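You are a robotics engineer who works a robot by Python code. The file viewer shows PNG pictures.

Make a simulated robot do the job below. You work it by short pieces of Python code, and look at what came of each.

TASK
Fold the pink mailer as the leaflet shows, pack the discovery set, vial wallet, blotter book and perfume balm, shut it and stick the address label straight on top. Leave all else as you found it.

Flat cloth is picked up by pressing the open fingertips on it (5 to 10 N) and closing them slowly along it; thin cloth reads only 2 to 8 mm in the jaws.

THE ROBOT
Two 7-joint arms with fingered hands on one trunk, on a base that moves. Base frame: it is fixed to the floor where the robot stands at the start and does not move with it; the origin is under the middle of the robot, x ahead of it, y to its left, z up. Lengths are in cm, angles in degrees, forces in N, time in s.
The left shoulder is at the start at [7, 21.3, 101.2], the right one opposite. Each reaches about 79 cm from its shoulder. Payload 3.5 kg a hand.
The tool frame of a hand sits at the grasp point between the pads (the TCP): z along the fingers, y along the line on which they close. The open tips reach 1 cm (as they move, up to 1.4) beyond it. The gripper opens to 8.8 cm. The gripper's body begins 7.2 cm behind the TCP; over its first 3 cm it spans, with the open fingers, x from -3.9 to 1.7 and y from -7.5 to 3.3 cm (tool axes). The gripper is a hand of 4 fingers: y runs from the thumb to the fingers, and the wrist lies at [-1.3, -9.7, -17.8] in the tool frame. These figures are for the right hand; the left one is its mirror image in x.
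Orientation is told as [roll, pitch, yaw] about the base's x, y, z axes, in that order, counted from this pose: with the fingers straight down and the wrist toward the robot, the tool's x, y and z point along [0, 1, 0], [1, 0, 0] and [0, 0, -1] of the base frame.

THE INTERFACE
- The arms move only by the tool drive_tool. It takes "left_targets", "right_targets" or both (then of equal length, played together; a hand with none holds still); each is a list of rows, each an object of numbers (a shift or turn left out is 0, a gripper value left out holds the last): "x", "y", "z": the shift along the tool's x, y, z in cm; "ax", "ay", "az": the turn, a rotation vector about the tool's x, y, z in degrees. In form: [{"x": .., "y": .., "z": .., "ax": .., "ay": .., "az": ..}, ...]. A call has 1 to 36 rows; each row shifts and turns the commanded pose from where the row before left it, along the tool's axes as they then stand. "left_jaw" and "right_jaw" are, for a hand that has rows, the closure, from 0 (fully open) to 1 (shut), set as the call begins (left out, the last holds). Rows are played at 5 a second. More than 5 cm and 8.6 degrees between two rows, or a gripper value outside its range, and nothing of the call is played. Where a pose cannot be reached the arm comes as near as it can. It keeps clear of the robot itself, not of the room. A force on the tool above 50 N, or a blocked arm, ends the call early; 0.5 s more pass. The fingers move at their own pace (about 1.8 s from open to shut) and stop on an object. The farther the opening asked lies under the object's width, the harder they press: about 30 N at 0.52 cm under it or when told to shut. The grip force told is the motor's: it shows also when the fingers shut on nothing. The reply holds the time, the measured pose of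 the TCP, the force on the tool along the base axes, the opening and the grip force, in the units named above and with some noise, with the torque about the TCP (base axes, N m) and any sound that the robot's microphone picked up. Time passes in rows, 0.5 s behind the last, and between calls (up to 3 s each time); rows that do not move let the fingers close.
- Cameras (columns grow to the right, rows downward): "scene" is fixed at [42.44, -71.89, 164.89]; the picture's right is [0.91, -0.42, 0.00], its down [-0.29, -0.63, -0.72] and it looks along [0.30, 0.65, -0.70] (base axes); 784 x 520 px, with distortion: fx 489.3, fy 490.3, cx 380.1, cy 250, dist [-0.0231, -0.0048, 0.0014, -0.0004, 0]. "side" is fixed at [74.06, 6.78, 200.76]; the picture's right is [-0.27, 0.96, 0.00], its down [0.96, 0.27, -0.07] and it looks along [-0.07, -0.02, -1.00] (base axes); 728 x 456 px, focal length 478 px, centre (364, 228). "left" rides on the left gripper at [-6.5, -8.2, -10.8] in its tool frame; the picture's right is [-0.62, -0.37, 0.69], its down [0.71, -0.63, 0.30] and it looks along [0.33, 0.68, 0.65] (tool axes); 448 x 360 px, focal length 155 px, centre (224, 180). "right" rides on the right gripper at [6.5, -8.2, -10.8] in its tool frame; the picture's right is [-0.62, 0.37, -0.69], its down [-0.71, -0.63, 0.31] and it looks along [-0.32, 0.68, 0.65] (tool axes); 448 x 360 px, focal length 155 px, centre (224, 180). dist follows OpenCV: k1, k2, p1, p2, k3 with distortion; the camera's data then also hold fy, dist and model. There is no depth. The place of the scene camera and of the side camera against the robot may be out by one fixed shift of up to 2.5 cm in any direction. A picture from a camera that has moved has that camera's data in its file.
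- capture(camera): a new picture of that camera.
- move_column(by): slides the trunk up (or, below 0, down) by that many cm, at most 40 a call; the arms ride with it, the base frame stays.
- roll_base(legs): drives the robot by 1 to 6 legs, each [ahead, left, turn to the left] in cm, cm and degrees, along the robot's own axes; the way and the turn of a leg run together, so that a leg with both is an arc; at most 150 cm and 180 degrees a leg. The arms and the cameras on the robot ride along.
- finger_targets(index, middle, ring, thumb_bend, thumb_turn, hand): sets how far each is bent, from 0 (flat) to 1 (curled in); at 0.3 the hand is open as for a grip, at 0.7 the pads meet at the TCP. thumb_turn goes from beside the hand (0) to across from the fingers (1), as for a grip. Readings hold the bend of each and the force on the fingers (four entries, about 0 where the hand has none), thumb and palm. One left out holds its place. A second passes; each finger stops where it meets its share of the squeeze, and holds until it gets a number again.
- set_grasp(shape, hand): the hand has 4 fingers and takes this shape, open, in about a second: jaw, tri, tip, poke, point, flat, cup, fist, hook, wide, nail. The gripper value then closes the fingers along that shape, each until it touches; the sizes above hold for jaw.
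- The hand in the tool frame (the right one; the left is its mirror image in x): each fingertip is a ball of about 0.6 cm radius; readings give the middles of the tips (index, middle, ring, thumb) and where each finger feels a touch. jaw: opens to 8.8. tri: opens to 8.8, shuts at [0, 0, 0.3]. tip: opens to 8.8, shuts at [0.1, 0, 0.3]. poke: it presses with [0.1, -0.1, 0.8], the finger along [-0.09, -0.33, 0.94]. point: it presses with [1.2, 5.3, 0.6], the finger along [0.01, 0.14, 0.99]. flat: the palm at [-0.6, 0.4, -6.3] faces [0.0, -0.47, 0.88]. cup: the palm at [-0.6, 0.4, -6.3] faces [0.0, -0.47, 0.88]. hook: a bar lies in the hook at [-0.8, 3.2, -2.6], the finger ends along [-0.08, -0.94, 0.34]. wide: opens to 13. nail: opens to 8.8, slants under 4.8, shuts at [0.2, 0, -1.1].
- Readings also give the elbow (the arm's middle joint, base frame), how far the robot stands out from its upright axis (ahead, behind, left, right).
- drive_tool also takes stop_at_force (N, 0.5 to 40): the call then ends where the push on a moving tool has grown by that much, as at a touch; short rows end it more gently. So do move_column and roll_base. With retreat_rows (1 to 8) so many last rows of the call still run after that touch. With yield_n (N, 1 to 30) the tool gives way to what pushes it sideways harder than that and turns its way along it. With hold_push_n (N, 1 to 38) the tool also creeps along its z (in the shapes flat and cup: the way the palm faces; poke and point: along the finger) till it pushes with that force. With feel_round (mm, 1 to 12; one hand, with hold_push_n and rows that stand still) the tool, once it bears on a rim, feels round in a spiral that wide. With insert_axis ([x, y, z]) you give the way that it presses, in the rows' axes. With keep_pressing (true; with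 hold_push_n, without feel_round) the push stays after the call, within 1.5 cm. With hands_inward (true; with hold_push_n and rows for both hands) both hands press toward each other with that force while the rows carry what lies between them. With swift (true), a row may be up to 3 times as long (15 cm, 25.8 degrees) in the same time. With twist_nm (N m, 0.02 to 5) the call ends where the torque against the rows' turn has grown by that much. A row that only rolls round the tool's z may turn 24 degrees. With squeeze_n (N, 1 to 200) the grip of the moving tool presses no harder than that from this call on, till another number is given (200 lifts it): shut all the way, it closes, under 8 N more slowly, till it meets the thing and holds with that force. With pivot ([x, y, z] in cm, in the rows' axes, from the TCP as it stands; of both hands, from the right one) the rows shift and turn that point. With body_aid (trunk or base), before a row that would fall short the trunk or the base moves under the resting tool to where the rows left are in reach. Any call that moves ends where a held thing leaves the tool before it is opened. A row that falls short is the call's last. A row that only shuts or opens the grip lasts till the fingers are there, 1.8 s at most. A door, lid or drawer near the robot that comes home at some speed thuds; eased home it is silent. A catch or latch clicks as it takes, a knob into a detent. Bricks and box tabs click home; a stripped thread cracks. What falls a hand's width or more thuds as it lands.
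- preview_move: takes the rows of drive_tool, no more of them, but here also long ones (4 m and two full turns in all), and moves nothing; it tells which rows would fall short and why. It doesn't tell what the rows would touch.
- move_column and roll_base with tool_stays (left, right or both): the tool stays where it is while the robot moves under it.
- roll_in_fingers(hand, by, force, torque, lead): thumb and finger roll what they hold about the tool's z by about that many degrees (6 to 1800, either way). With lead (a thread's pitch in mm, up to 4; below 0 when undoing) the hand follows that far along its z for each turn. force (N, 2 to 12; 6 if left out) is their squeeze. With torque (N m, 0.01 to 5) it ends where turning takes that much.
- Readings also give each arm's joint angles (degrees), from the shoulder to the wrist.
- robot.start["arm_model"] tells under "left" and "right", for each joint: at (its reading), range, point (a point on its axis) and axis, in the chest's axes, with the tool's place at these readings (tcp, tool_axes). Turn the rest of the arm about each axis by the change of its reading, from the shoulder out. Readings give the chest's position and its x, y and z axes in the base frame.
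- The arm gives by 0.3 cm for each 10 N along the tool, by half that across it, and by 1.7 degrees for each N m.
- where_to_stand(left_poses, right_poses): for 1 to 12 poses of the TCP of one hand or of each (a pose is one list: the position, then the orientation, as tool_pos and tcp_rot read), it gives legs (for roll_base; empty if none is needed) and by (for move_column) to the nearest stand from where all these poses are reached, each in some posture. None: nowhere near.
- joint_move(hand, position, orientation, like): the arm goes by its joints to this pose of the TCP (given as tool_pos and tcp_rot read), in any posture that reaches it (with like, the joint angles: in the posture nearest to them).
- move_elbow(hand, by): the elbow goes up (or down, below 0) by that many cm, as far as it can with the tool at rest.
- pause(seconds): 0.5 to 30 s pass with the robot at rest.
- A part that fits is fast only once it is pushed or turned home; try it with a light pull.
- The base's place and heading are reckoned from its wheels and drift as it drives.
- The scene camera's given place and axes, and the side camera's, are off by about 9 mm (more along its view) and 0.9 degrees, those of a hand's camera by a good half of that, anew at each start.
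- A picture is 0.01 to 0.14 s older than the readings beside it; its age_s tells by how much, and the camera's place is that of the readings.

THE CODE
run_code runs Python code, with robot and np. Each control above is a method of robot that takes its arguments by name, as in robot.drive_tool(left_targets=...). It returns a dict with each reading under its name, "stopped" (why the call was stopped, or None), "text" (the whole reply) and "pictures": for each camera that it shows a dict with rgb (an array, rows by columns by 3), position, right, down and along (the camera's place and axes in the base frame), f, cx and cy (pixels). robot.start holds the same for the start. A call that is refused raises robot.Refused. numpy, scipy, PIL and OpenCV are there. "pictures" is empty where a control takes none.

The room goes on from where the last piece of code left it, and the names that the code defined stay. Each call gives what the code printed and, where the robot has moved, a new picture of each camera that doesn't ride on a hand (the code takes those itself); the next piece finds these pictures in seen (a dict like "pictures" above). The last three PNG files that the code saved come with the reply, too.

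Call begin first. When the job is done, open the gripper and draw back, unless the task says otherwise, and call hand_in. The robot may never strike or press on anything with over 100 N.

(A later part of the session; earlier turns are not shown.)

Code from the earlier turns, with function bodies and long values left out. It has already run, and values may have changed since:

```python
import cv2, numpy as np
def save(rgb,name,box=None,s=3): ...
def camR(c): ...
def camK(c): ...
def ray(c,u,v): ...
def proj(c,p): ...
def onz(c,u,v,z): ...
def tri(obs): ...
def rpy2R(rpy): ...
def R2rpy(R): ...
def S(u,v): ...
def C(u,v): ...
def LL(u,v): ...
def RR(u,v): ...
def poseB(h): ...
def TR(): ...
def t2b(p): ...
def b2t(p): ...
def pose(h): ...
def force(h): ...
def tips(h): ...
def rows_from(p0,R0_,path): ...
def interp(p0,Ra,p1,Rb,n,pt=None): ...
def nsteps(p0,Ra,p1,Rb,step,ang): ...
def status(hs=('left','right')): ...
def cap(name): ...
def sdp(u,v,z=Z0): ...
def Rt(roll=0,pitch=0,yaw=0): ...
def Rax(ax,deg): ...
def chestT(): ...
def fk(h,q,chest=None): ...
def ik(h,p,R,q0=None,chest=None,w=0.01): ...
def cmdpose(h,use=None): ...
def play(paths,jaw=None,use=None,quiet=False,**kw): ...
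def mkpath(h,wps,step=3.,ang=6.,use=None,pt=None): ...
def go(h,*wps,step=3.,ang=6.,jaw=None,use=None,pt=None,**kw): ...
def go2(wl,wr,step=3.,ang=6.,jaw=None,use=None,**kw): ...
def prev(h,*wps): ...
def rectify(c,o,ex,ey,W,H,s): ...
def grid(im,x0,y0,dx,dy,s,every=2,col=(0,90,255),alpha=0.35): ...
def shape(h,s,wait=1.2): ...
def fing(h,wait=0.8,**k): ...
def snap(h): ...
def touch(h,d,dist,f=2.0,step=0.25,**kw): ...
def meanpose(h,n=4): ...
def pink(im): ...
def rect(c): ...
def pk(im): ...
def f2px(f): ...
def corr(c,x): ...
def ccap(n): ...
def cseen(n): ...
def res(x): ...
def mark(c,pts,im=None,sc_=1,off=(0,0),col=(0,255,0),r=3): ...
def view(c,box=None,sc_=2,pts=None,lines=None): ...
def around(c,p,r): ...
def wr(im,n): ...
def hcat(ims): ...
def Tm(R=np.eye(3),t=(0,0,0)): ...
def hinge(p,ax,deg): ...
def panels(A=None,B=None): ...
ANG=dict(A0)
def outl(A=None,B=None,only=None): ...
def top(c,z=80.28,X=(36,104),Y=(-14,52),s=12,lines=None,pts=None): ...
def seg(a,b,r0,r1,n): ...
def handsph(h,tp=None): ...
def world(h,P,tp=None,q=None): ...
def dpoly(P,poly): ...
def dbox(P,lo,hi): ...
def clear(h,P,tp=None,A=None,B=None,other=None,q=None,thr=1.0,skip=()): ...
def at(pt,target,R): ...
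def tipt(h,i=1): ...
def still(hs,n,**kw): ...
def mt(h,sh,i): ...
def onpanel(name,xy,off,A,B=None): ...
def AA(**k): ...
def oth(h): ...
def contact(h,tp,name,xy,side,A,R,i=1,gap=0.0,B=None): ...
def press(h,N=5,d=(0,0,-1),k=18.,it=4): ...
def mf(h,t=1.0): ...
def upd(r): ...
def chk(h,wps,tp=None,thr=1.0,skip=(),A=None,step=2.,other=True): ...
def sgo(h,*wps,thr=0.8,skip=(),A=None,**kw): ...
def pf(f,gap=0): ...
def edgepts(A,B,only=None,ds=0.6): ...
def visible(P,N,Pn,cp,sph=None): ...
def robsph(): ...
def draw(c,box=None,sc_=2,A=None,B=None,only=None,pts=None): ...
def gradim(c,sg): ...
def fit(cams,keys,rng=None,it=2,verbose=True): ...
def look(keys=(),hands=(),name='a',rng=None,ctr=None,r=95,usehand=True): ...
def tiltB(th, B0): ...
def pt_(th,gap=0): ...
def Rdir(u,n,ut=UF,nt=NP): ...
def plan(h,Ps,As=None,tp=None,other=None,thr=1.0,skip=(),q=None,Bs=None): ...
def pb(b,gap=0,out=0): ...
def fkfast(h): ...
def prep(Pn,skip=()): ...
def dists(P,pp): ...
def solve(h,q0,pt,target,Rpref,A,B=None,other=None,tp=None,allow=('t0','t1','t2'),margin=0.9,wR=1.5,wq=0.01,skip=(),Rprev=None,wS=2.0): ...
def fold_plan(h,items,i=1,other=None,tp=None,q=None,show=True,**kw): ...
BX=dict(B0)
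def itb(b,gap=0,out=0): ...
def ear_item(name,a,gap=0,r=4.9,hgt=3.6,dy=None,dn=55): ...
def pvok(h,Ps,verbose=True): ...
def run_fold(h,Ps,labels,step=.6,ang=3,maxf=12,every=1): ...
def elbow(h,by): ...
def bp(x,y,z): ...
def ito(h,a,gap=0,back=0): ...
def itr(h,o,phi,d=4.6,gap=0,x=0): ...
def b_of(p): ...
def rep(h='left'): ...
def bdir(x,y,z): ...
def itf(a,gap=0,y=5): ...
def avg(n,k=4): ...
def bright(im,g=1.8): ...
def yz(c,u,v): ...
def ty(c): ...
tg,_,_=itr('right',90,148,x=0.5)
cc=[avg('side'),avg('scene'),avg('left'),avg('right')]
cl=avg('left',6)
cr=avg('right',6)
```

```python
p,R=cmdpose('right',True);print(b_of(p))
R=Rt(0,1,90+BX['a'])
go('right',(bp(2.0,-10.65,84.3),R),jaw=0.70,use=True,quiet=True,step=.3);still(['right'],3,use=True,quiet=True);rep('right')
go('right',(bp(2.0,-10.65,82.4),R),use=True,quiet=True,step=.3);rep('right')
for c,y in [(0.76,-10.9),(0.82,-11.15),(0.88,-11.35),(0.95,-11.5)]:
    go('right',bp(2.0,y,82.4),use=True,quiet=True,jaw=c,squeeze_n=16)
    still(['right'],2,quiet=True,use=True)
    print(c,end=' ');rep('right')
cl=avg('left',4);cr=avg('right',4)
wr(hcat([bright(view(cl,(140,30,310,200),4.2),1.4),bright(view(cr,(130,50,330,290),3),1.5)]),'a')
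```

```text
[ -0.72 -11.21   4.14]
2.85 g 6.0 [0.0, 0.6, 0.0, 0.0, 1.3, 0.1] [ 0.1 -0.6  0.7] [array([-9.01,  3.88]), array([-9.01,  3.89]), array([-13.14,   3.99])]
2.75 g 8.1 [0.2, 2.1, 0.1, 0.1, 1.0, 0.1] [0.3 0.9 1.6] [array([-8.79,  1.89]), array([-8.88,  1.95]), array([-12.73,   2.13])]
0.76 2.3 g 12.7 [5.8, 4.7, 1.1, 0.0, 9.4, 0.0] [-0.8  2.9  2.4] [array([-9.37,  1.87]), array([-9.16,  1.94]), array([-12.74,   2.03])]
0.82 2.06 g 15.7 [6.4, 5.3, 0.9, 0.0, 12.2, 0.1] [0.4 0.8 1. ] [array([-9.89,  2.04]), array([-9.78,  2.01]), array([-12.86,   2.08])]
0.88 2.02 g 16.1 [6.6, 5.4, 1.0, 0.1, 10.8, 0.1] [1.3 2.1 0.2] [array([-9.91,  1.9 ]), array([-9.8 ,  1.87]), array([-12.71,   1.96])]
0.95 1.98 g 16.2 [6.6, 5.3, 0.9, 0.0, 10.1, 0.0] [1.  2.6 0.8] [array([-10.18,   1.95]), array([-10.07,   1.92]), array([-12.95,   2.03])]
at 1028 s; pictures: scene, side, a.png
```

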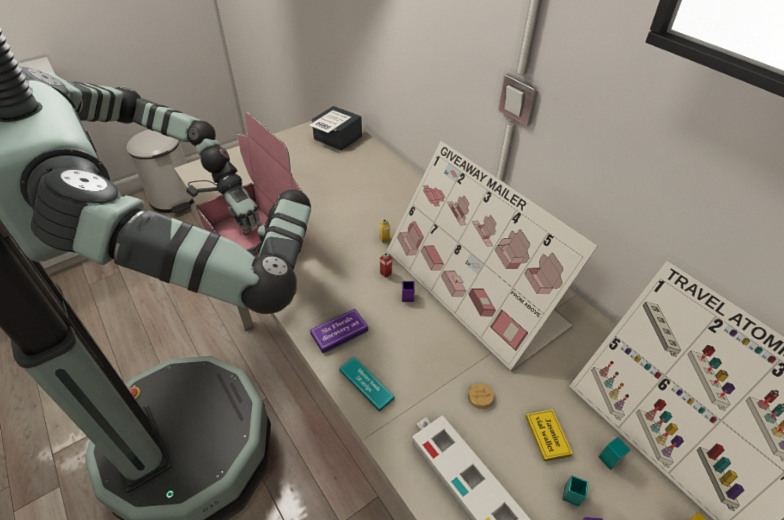

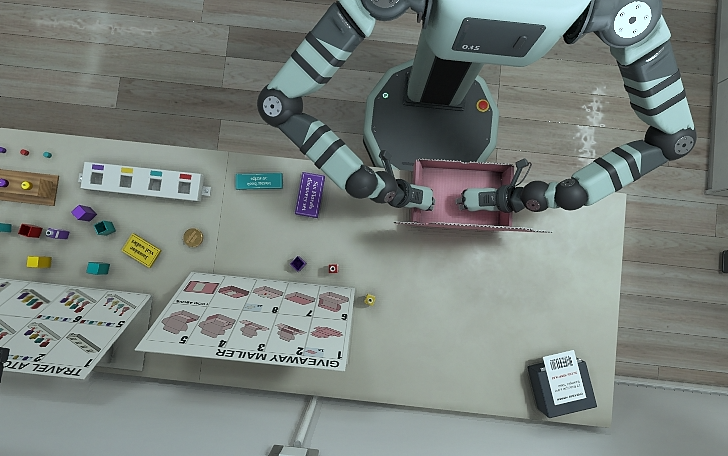

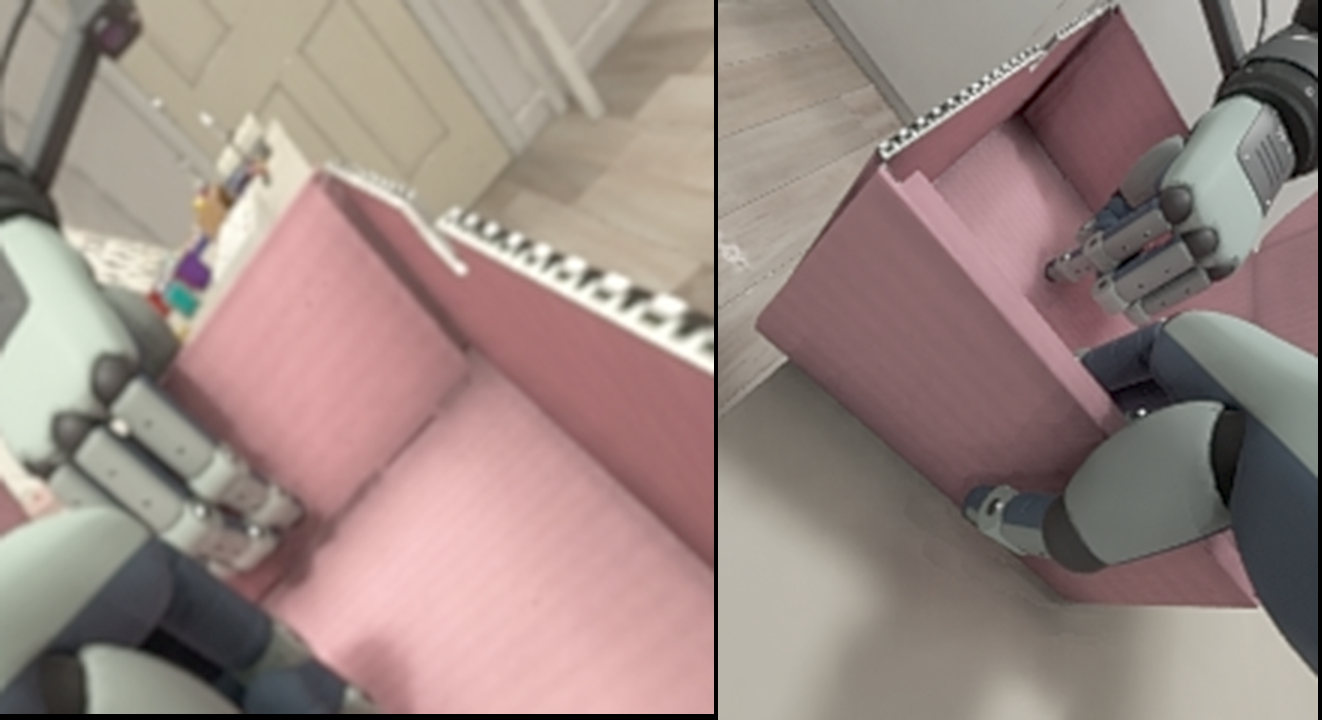

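```python
cc=[avg('side'),avg('scene'),avg('left'),avg('right')]
ANG.update(sr=85,ir=85)
fit(cc,['a','y','x','f','b','lid'],{'x':1.0,'y':1.0,'a':6,'f':4,'b':4,'lid':4},it=3)
fit(cc[2:],['orr','sr','ir'],{'orr':5,'sr':10,'ir':10},it=2)
rep('right');print(b_of(tips('left')[0]))
wr(hcat([np.rot90(draw(cc[0],around(cc[0],bp(0,0,84),70),4.3),2),draw(cc[1],around(cc[1],bp(0,0,84),70),4.3)]),'a')
wr(hcat([draw(cc[2],(140,30,310,200),4.2),draw(cc[3],(130,50,330,290),3)]),'ah')
```

```text
BX {'x': 55.47, 'y': 17.25, 'a': 1.68} {'f': 89.3, 'b': 84.8, 'efl': 90, 'efr': 90.0, 'ebl': 90, 'ebr': 86, 'ol': 90, 'sl': 90, 'il': 90, 'orr': 90, 'sr': 85, 'ir': 85, 'lid': 2.3}
BX {'x': 55.47, 'y': 17.25, 'a': 1.68} {'f': 89.3, 'b': 84.8, 'efl': 90, 'efr': 90.0, 'ebl': 90, 'ebr': 86, 'ol': 90, 'sl': 90, 'il': 90, 'orr': 90.5, 'sr': 81.0, 'ir': 98.3, 'lid': 2.3}
1.98 g 15.8 [6.6, 5.2, 1.0, 0.1, 10.0, 0.0] [0.1 3.4 0. ] [array([-9.55,  1.94]), array([-9.49,  1.91]), array([-12.33,   2.02])]
[-0.33  2.16  0.69]
at 1029 s; pictures: scene, side, a.png, ah.png
```

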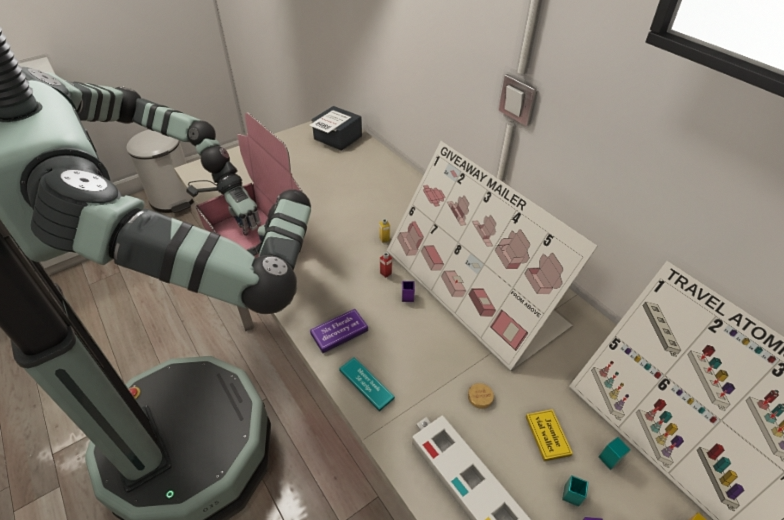

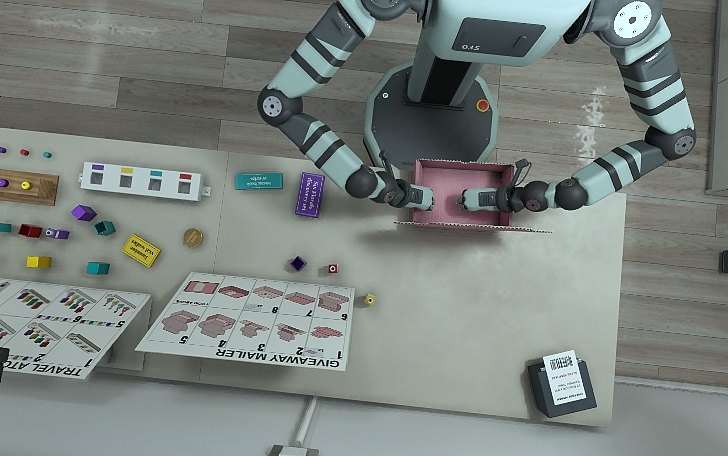

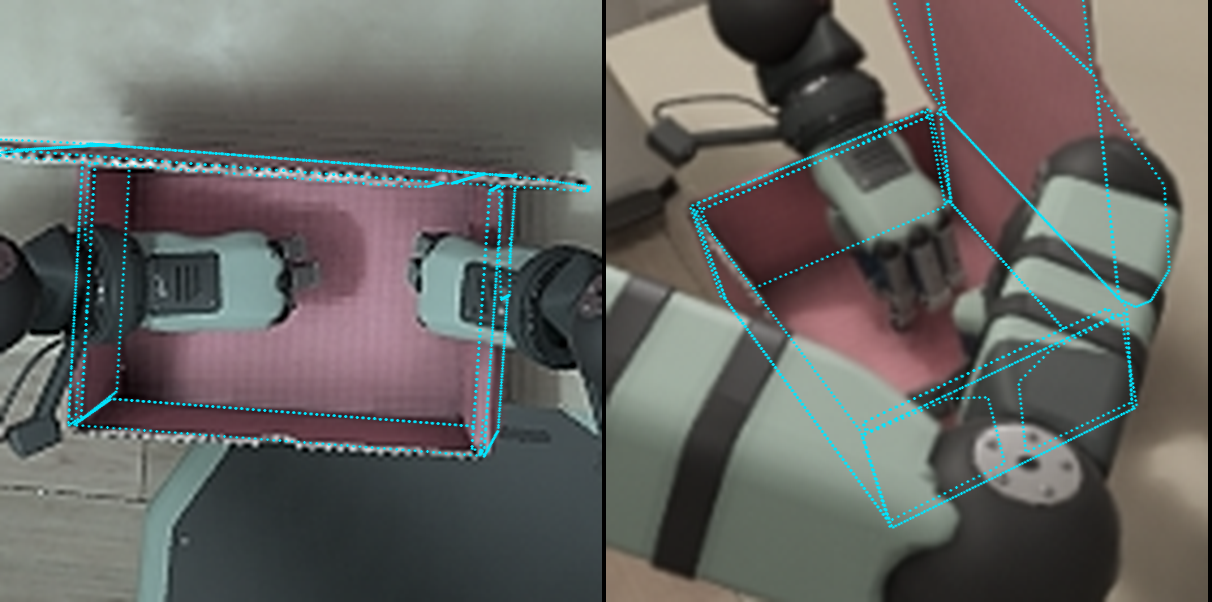

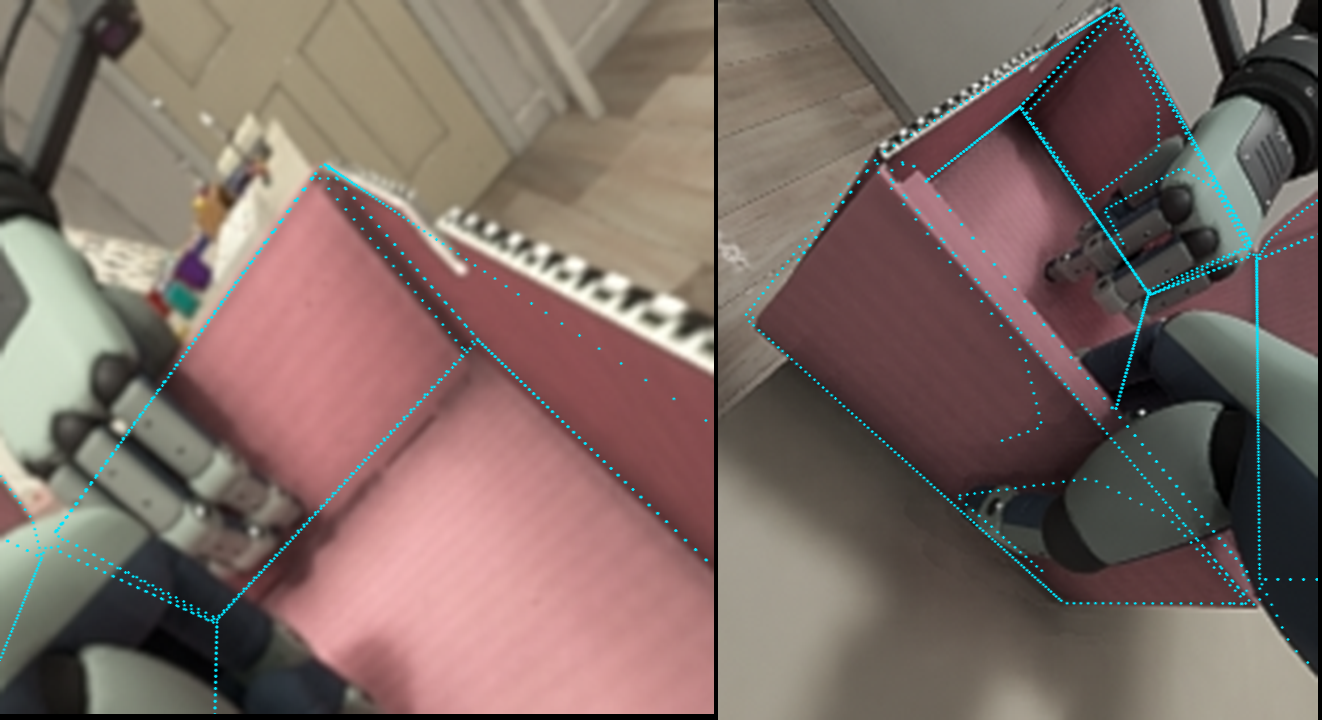

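```python
p,R=cmdpose('right',True);print(b_of(p),R2rpy(R))
press('left',14)
for pit,dz in [(-3,.1),(-7,.2),(-10,.3)]:
    go('right',(p+[0,0.1,dz],Rt(0,pit,90.5)),use=True,quiet=True,ang=2,jaw=1.0,squeeze_n=20)
    print(pit,end=' ');rep('right')
cl=avg('left',4);cr=avg('right',4)
wr(hcat([bright(view(cl,(140,30,310,200),4.2),1.4),bright(view(cr,(130,50,330,290),3),1.5)]),'a')
```

```text
[  1.02 -10.88   2.25] [ 0.    1.   89.48]
left press 13.8
-3 0.99 g 20.0 [7.6, 5.8, 0.6, 0.0, 14.8, 0.0] [-1.9 -1.3 -0.1] [array([-10.05,   2.04]), array([-10.16,   2.08]), array([-11.83,   2.1 ])]
-7 0.93 g 20.3 [7.3, 5.9, 1.0, 0.0, 15.9, 0.0] [ 0.3 -1.3 -0.5] [array([-10.05,   2.21]), array([-10.16,   2.24]), array([-11.83,   2.14])]
-10 0.92 g 19.7 [7.5, 5.8, 1.2, 0.0, 15.8, 0.0] [-0.2 -1.7 -1. ] [array([-10.16,   2.38]), array([-10.21,   2.3 ]), array([-11.93,   2.22])]
at 1037 s; pictures: scene, side, a.png
```

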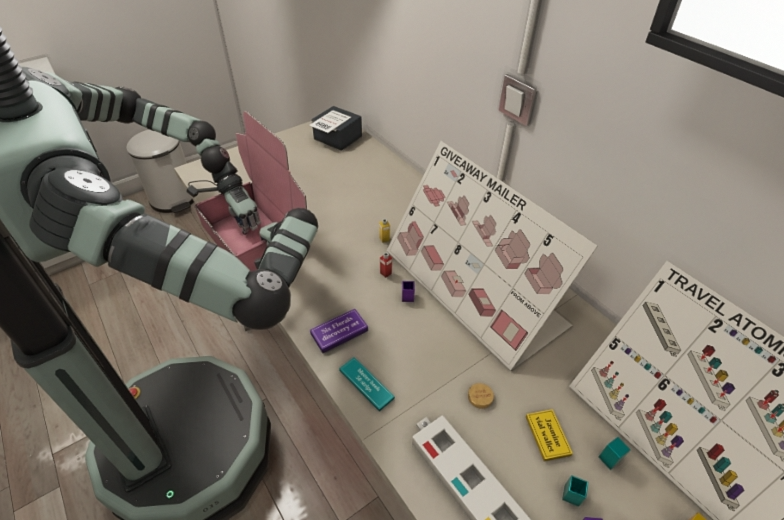

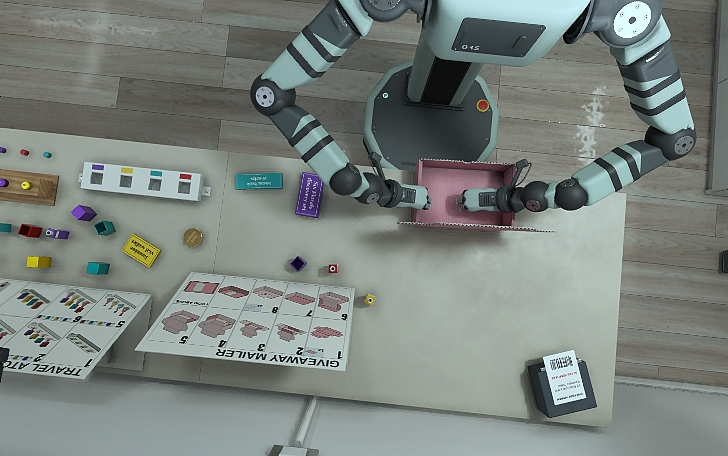

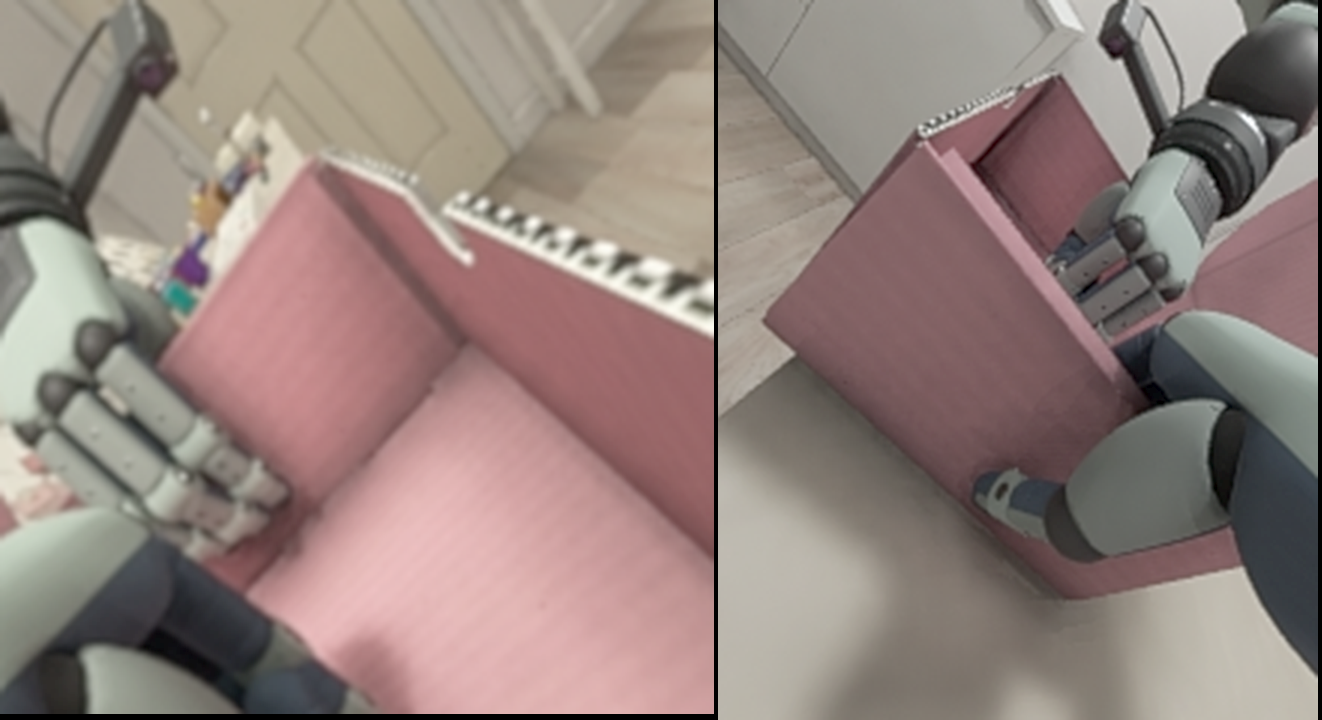

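```python
p,R=cmdpose('right',True)
for pit,dz in [(-5,-.15),(0,-.3),(5,-.45),(9,-.6)]:
    go('right',(p+[0,0.0,dz],Rt(0,pit,90.5)),use=True,quiet=True,ang=2)
    print(pit,end=' ');rep('right')
cl=avg('left',4);cr=avg('right',4)
wr(hcat([bright(view(cl,(140,30,310,200),4.2),1.4),bright(view(cr,(130,50,330,290),3),1.5)]),'a')
```

```text
-5 0.91 g 20.1 [7.3, 5.6, 0.8, 0.0, 15.0, 0.1] [ 0.3 -1.2 -0.2] [array([-10.02,   2.18]), array([-10.  ,   2.15]), array([-11.71,   2.11])]
0 0.78 g 19.9 [8.2, 7.3, 0.7, 0.0, 14.2, 0.0] [0.  1.8 0. ] [array([-10.12,   2.1 ]), array([-10.09,   2.11]), array([-11.68,   2.13])]
5 0.83 g 20.0 [8.8, 7.5, 0.4, 0.0, 15.1, 0.1] [-0.5  1.7  0.8] [array([-10.22,   1.84]), array([-10.18,   1.85]), array([-11.93,   1.99])]
  >> heard: click, click
9 0.83 g 20.0 [10.0, 7.8, 0.8, 0.0, 15.8, 0.1] [-1.1  1.5  3.6] [array([-10.32,   1.77]), array([-10.21,   1.79]), array([-11.8 ,   2.03])]
at 1044 s; pictures: scene, side, a.png
```

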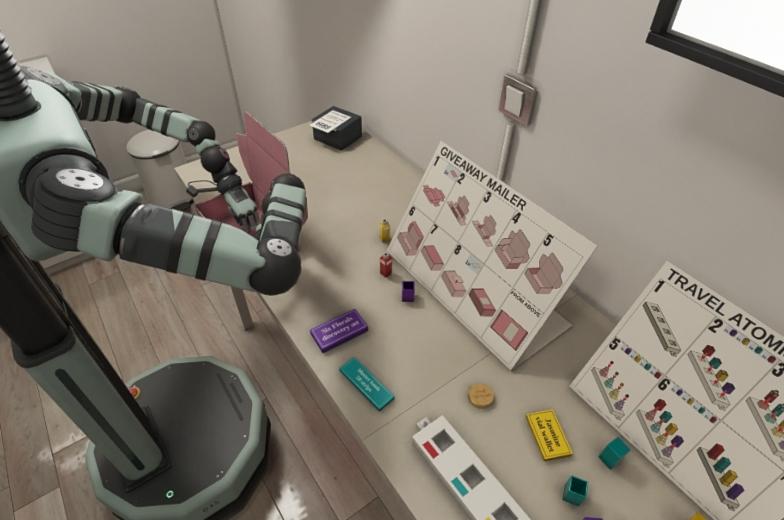

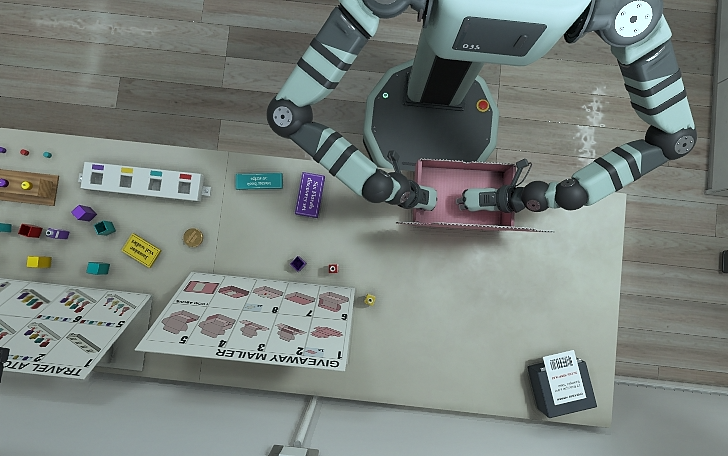

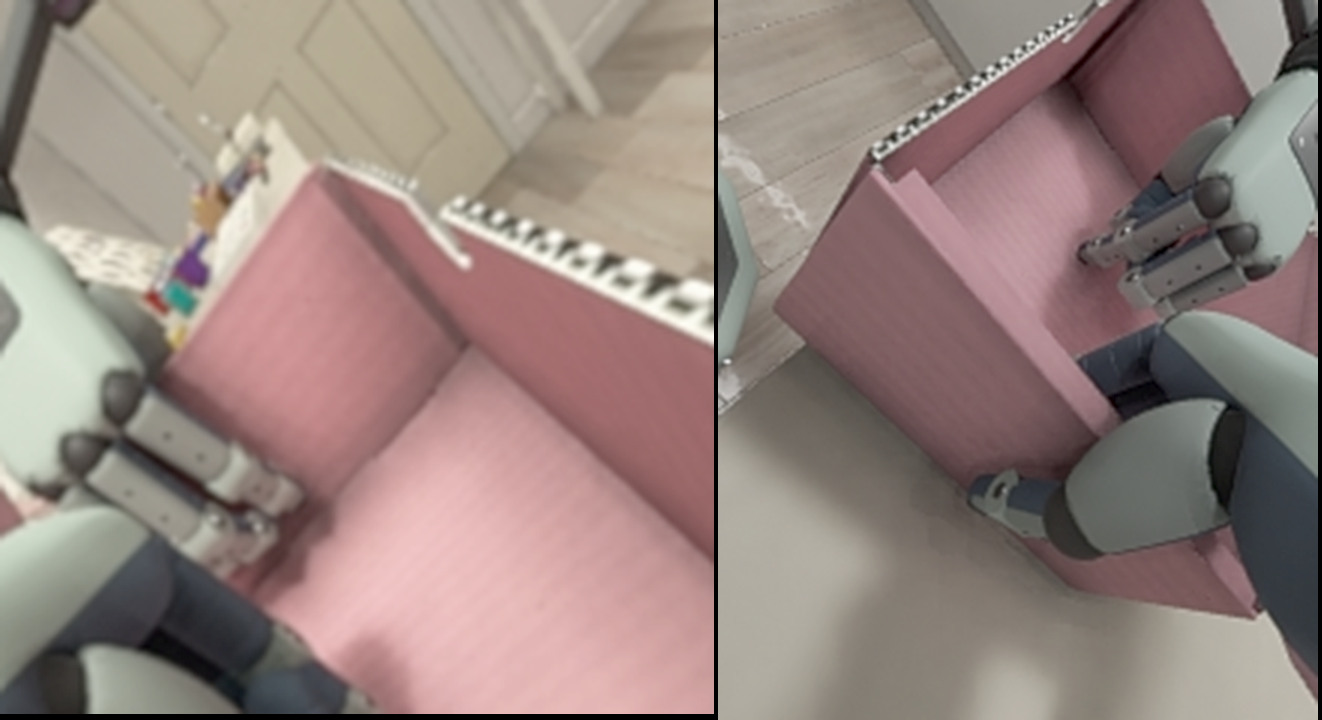

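```python
p,R=cmdpose('right',True)
go('right',(p+[0,0.1,0.35],Rt(0,3,90.5)),use=True,quiet=True,ang=3)
still(['right'],5,jaw={'right':0.55},use=True,quiet=True);rep('right')
p,R=cmdpose('left',True)
go('left',p+[0,0,1.5],use=True,quiet=True,step=.5)
ANG.update(orr=90,sr=90,ir=90,ebr=90)
go('left',p+[-1,3,12],quiet=True)
cc=[avg('side'),avg('scene'),avg('left'),avg('right')]
fit(cc,['a','y','x','f','b','lid'],{'x':1.0,'y':1.0,'a':3,'f':4,'b':4,'lid':4},it=3)
wr(hcat([np.rot90(draw(cc[0],around(cc[0],bp(0,0,84),70),4.3),2),draw(cc[1],around(cc[1],bp(0,0,84),70),4.3)]),'a')
wr(hcat([bright(view(cc[2],None,1.6),1.3),draw(cc[3],None,1.6)]),'ah')
```

```text
>> heard: click, click, click, click
3.95 g 0.1 [0.1, 0.0, 0.1, 0.0, 0.0, 0.0] [-0.3  0.7 -0.5] [array([-8.55,  1.55]), array([-8.52,  1.58]), array([-13.83,   1.88])]
BX {'x': 55.47, 'y': 17.68, 'a': 1.68} {'f': 88.2, 'b': 84.8, 'efl': 90, 'efr': 90.0, 'ebl': 90, 'ebr': 90, 'ol': 90, 'sl': 90, 'il': 90, 'orr': 90, 'sr': 90, 'ir': 90, 'lid': 1.6}
at 1050 s; pictures: scene, side, a.png, ah.png
```

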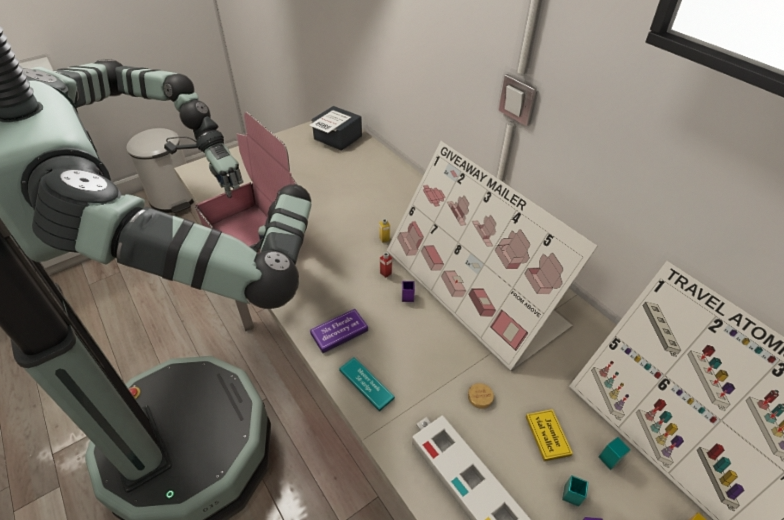

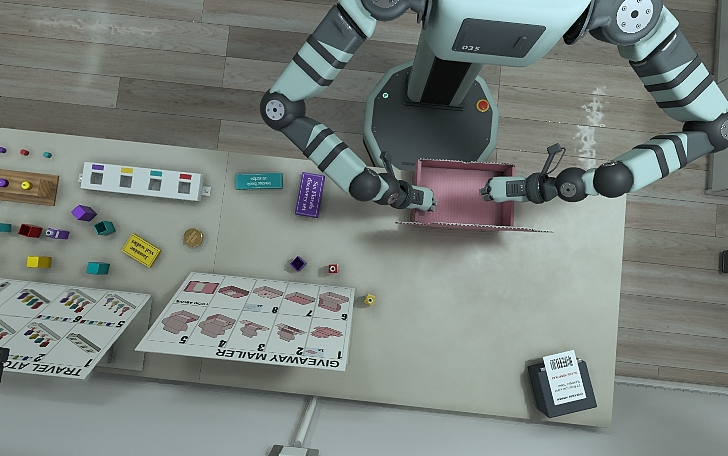

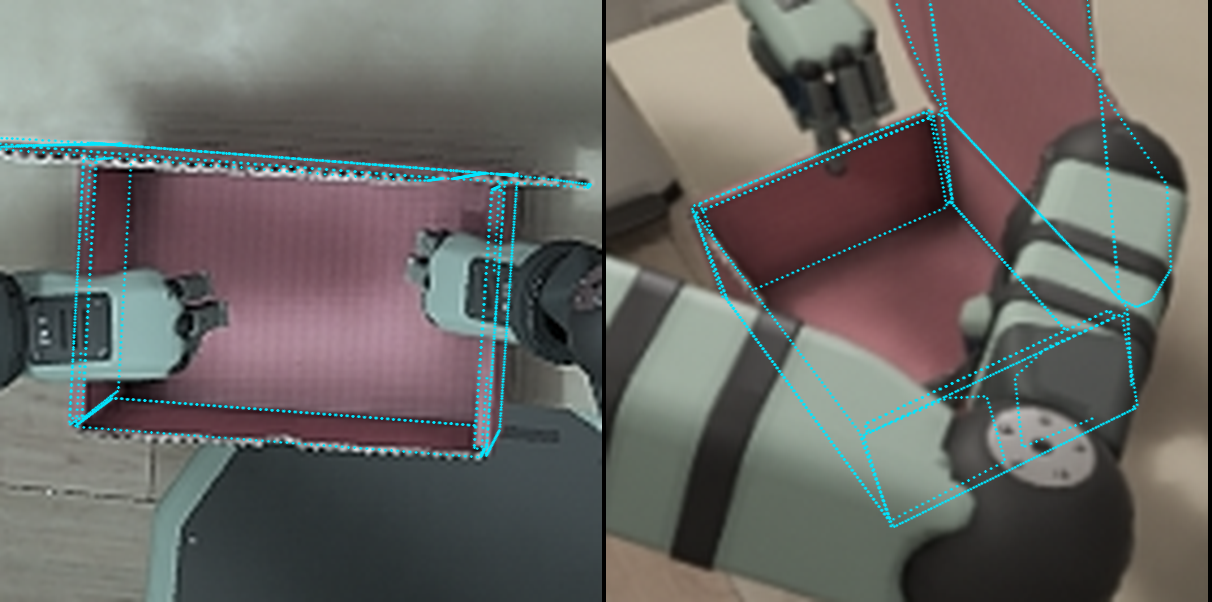

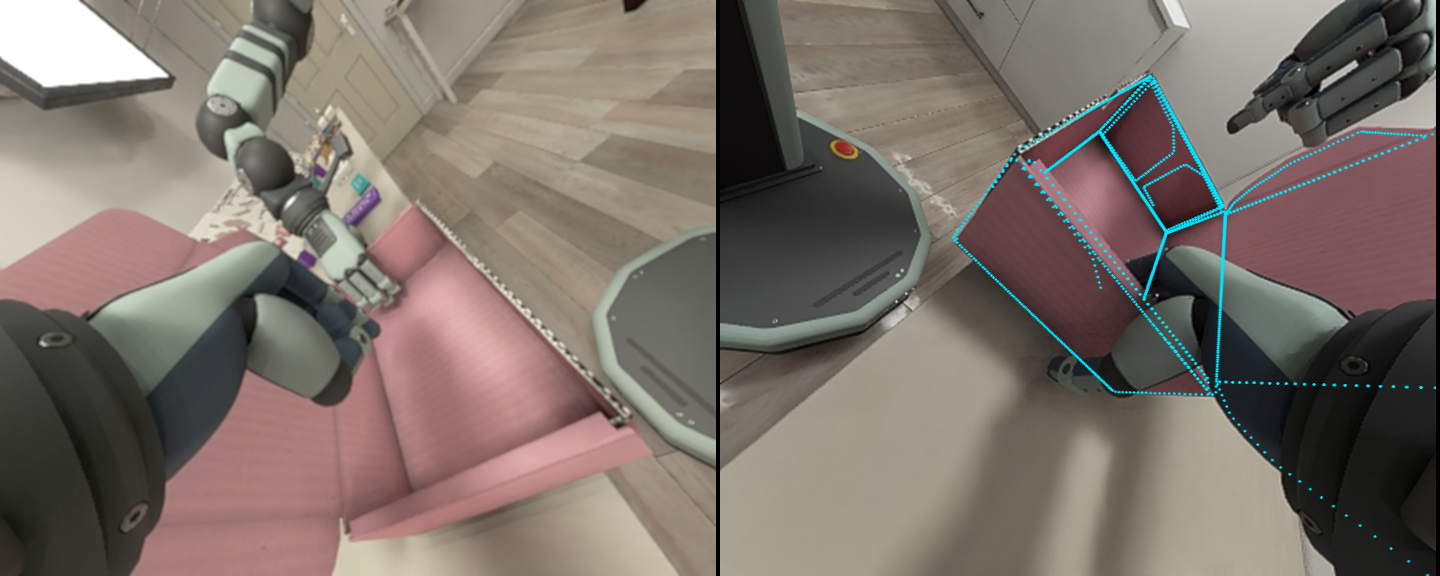

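```python
go('right',(bp(1.0,-11.5,82.5),Rt(0,1,90+BX['a'])),quiet=True,step=.5,ang=2)
still(['right'],8,jaw={'right':1.0},squeeze_n=16,quiet=True);rep('right')
p,R=cmdpose('right',True)
for pit,dz in [(4,-.15),(7,-.3),(10,-.45),(12,-.6)]:
    go('right',(p+[0,0.0,dz],Rt(0,pit,90+BX['a'])),use=True,quiet=True,ang=2)
    print(pit,end=' ');rep('right')
still(['right'],6,jaw={'right':0.6},use=True,quiet=True);rep('right')
go('right',(bp(0.5,-11.5,83.5),Rt(0,0,90+BX['a'])),quiet=True,step=.5,ang=3)
cc=[avg('side'),avg('scene'),avg('left'),avg('right')]
fit(cc,['a','y','x','f','b','lid'],{'x':1.0,'y':1.0,'a':3,'f':4,'b':4,'lid':4},it=3)
wr(hcat([bright(view(cc[2],(160,80,400,350),2.8),1.3),bright(view(cc[3],(130,30,330,290),2.9),1.4)]),'ah')
```

```text
0.48 g 16.1 [8.1, 3.8, 1.9, 0.0, 14.1, 0.0] [-0.1 -0.5 -0.3] [array([-10.71,   2.1 ]), array([-10.64,   2.12]), array([-12.46,   2.2 ])]
4 0.43 g 16.4 [9.6, 3.7, 2.0, 0.0, 15.2, 0.0] [0.2 0.2 2.7] [array([-10.68,   2.03]), array([-10.65,   2.02]), array([-12.34,   2.18])]
7 0.41 g 15.8 [9.6, 3.7, 1.8, 0.0, 14.4, 0.0] [-0.7  1.5  4.9] [array([-10.66,   1.94]), array([-10.62,   1.95]), array([-12.29,   2.21])]
10 0.42 g 15.6 [11.0, 3.2, 1.4, 0.0, 15.8, 0.0] [-0.5  0.6  8.1] [array([-10.45,   1.97]), array([-10.37,   2.09]), array([-12.17,   2.23])]
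12 0.45 g 16.2 [11.5, 3.7, 1.3, 0.0, 16.7, 0.1] [-2.3  0.3 10.1] [array([-10.46,   1.91]), array([-10.46,   1.98]), array([-12.17,   2.24])]
3.58 g 0.0 [0.0, 0.0, 0.1, 0.1, 0.0, 0.0] [1.  0.7 0.4] [array([-8.21,  1.51]), array([-8.24,  1.48]), array([-12.88,   2.68])]
BX {'x': 55.8, 'y': 18.15, 'a': 1.18} {'f': 87.8, 'b': 85.2, 'efl': 90, 'efr': 90.0, 'ebl': 90, 'ebr': 90, 'ol': 90, 'sl': 90, 'il': 90, 'orr': 90, 'sr': 90, 'ir': 90, 'lid': 2.0}
at 1064 s; pictures: scene, side, ah.png
```

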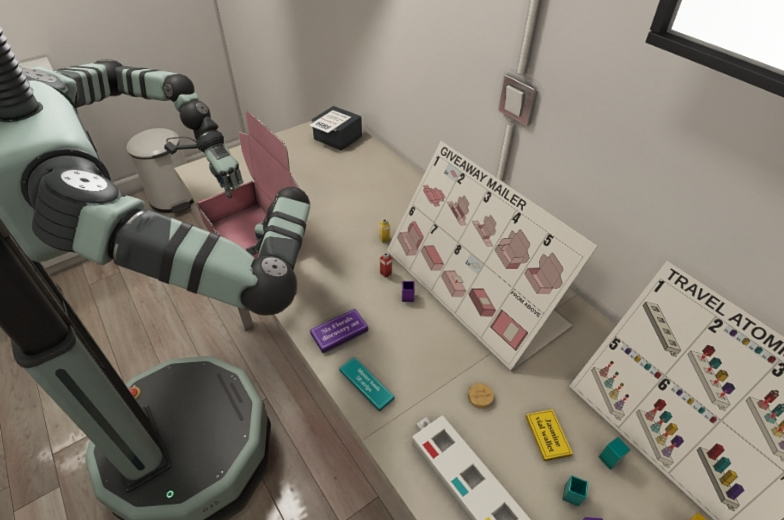

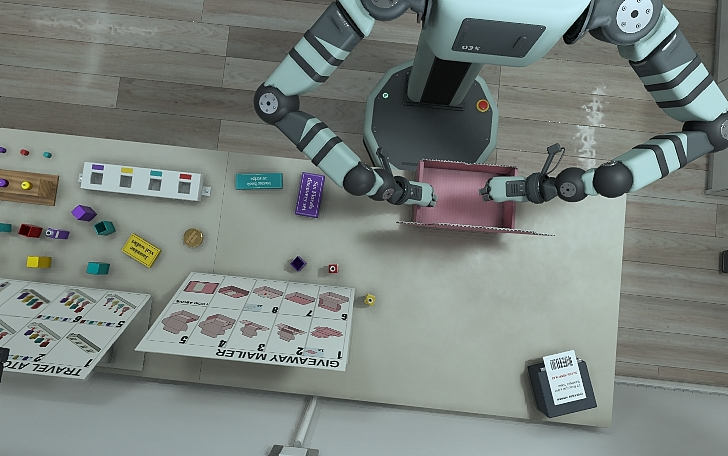

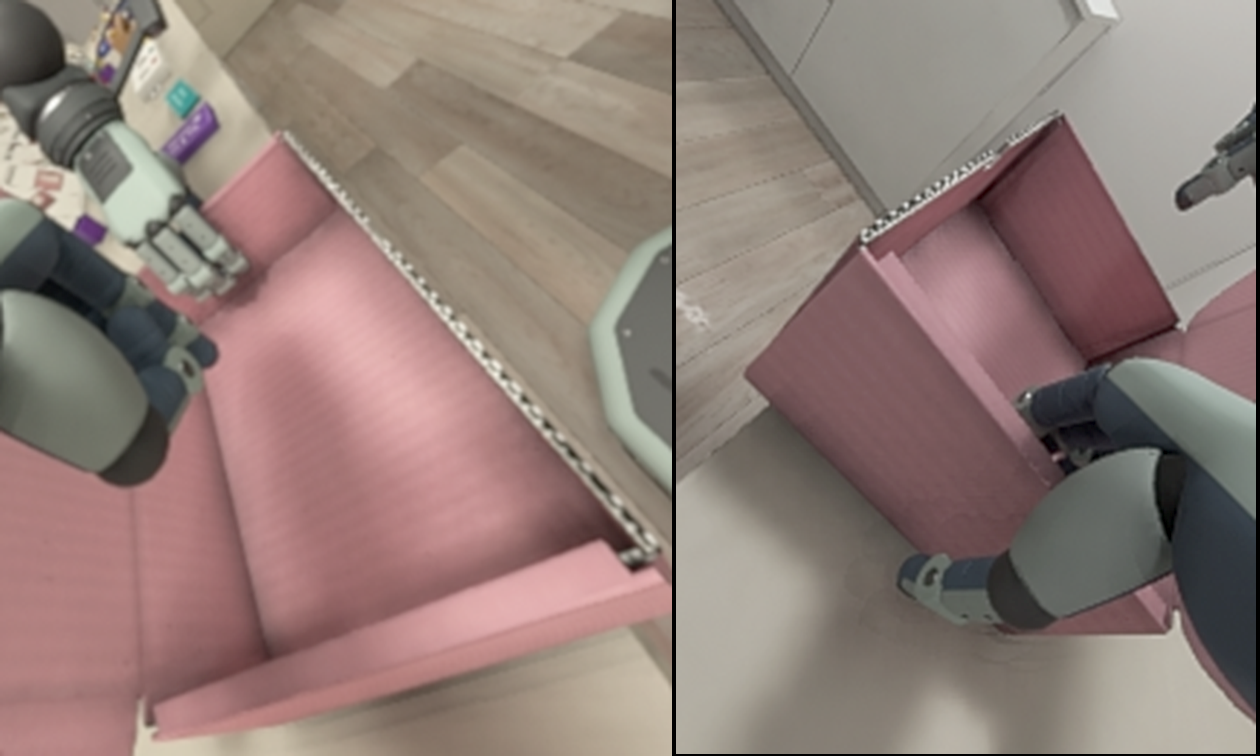

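```python
go('left',(bp(0,11.5,93),Rt(0,0,-90+BX['a'])),quiet=True)
shape('left','jaw',1.0);still(['left'],8,jaw={'left':0.55},quiet=True)
W=[(bp(0.0,11.5,84.3),Rt(0,0,-90+BX['a']))]
print(pvok('left',W));sgo('left',*W,thr=.5,step=1.5)
go('right',(bp(0.0,-11.5,84.3),Rt(0,0,90+BX['a'])),quiet=True,step=.5)
still(['left','right'],10,jaw={'left':1.0,'right':1.0},squeeze_n=5,quiet=True)
rep('left');rep('right')
```

```text
True
left p [55.29 29.64 84.33] rpy [ -0.4  -0.1 -88.7] F [ 0.1 -0.6  0.4] open 3.97 g 0.0 ff [0.1, 0.0, 0.0, 0.0, 0.0, 0.0] q [  57   58  104  113   55   -3 -132]
0.48 g 5.5 [3.0, 1.9, 2.2, 0.1, 4.4, 0.1] [-0.  -2.4  0.4] [array([10.71,  4.  ]), array([10.71,  4.06]), array([12.48,  4.18])]
0.68 g 4.8 [2.9, 2.3, 1.6, 0.1, 4.1, 0.0] [ 0.   1.4 -0.4] [array([-10.63,   3.85]), array([-10.58,   3.8 ]), array([-12.46,   3.88])]
at 1078 s; pictures: scene, side
```

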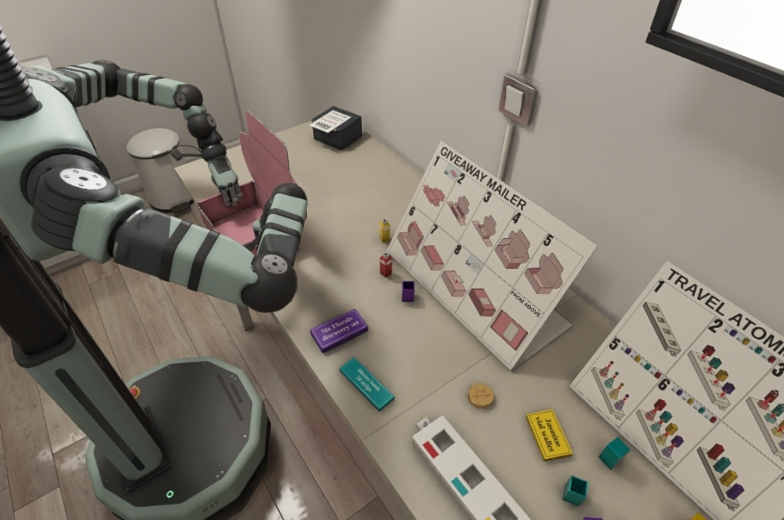

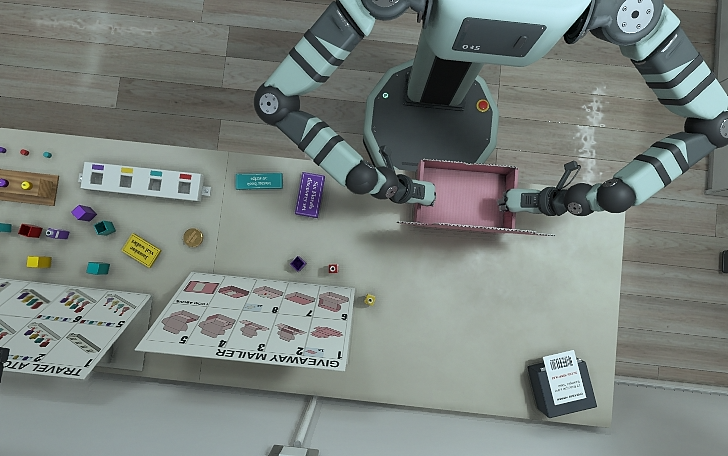

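```python
c0=np.array([BX['x'],BX['y'],0]);c1=np.array([60.7,18.15,0]);dR=Rax('z',-BX['a'])
paths={}
for h in('left','right'):
    p,R=cmdpose(h,True);paths[h]=interp(p,R,c1+dR@(p-c0),dR@R,12)
play(paths,use=True)
BX.update(x=60.7,y=18.15,a=0)
still(['left','right'],6,jaw={'left':0.55,'right':0.55},use=True,quiet=True)
go2([pose('left')[0]+[0,0,8],pose('left')[0]+[-4,8,14]],[pose('right')[0]+[0,0,8],pose('right')[0]+[-4,-8,14]],step=2)
cc=[avg('side'),avg('scene'),avg('left'),avg('right')]
fit(cc,['a','y','x','f','b','lid'],{'x':1.0,'y':1.0,'a':3,'f':4,'b':4,'lid':4},it=3)
wr(hcat([np.rot90(draw(cc[0],around(cc[0],bp(0,0,84),70),4.3),2),draw(cc[1],around(cc[1],bp(0,0,84),70),4.3)]),'a')
wr(top(cc[0],z=81.0,X=(46,90),Y=(-76,0),s=17),'b')
```

```text
left p [60.58 29.7  84.41] rpy [ -0.4  -0.4 -90. ] F [-0.  -3.6  0.6] open 0.48 g 5.2 ff [3.2, 2.2, 2.6, 0.0, 4.1, 0.0] q [  61   51  105   99   59   -9 -137]
right p [60.68  6.46 84.31] rpy [ 0.   0.  89.9] F [ 0.3  3.3 -0.1] open 0.72 g 5.3 ff [3.3, 2.6, 1.6, 0.0, 3.6, 0.1] q [  62   41  104   98   59   -2 -131]
left p [56.35 37.72 98.48] rpy [ -0.3   0.  -90. ] F [-0.3 -0.5  0.7] open 3.93 g 0.0 ff [0.0, 0.0, 0.0, 0.1, 0.0, 0.1] q [  76   70  113  116   73  -25 -129]
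right p [56.47 -1.69 98.42] rpy [-0.   0.1 89.8] F [ 0.3  0.4 -0.5] open 3.82 g 0.0 ff [0.0, 0.1, 0.1, 0.0, 0.0, 0.0] q [  75   61  114  120   70  -18 -118]
BX {'x': 60.7, 'y': 18.22, 'a': 0.7} {'f': 88.0, 'b': 85.2, 'efl': 90, 'efr': 90.0, 'ebl': 90, 'ebr': 90, 'ol': 90, 'sl': 90, 'il': 90, 'orr': 90, 'sr': 90, 'ir': 90, 'lid': 2.0}
at 1088 s; pictures: scene, side, a.png, b.png
```

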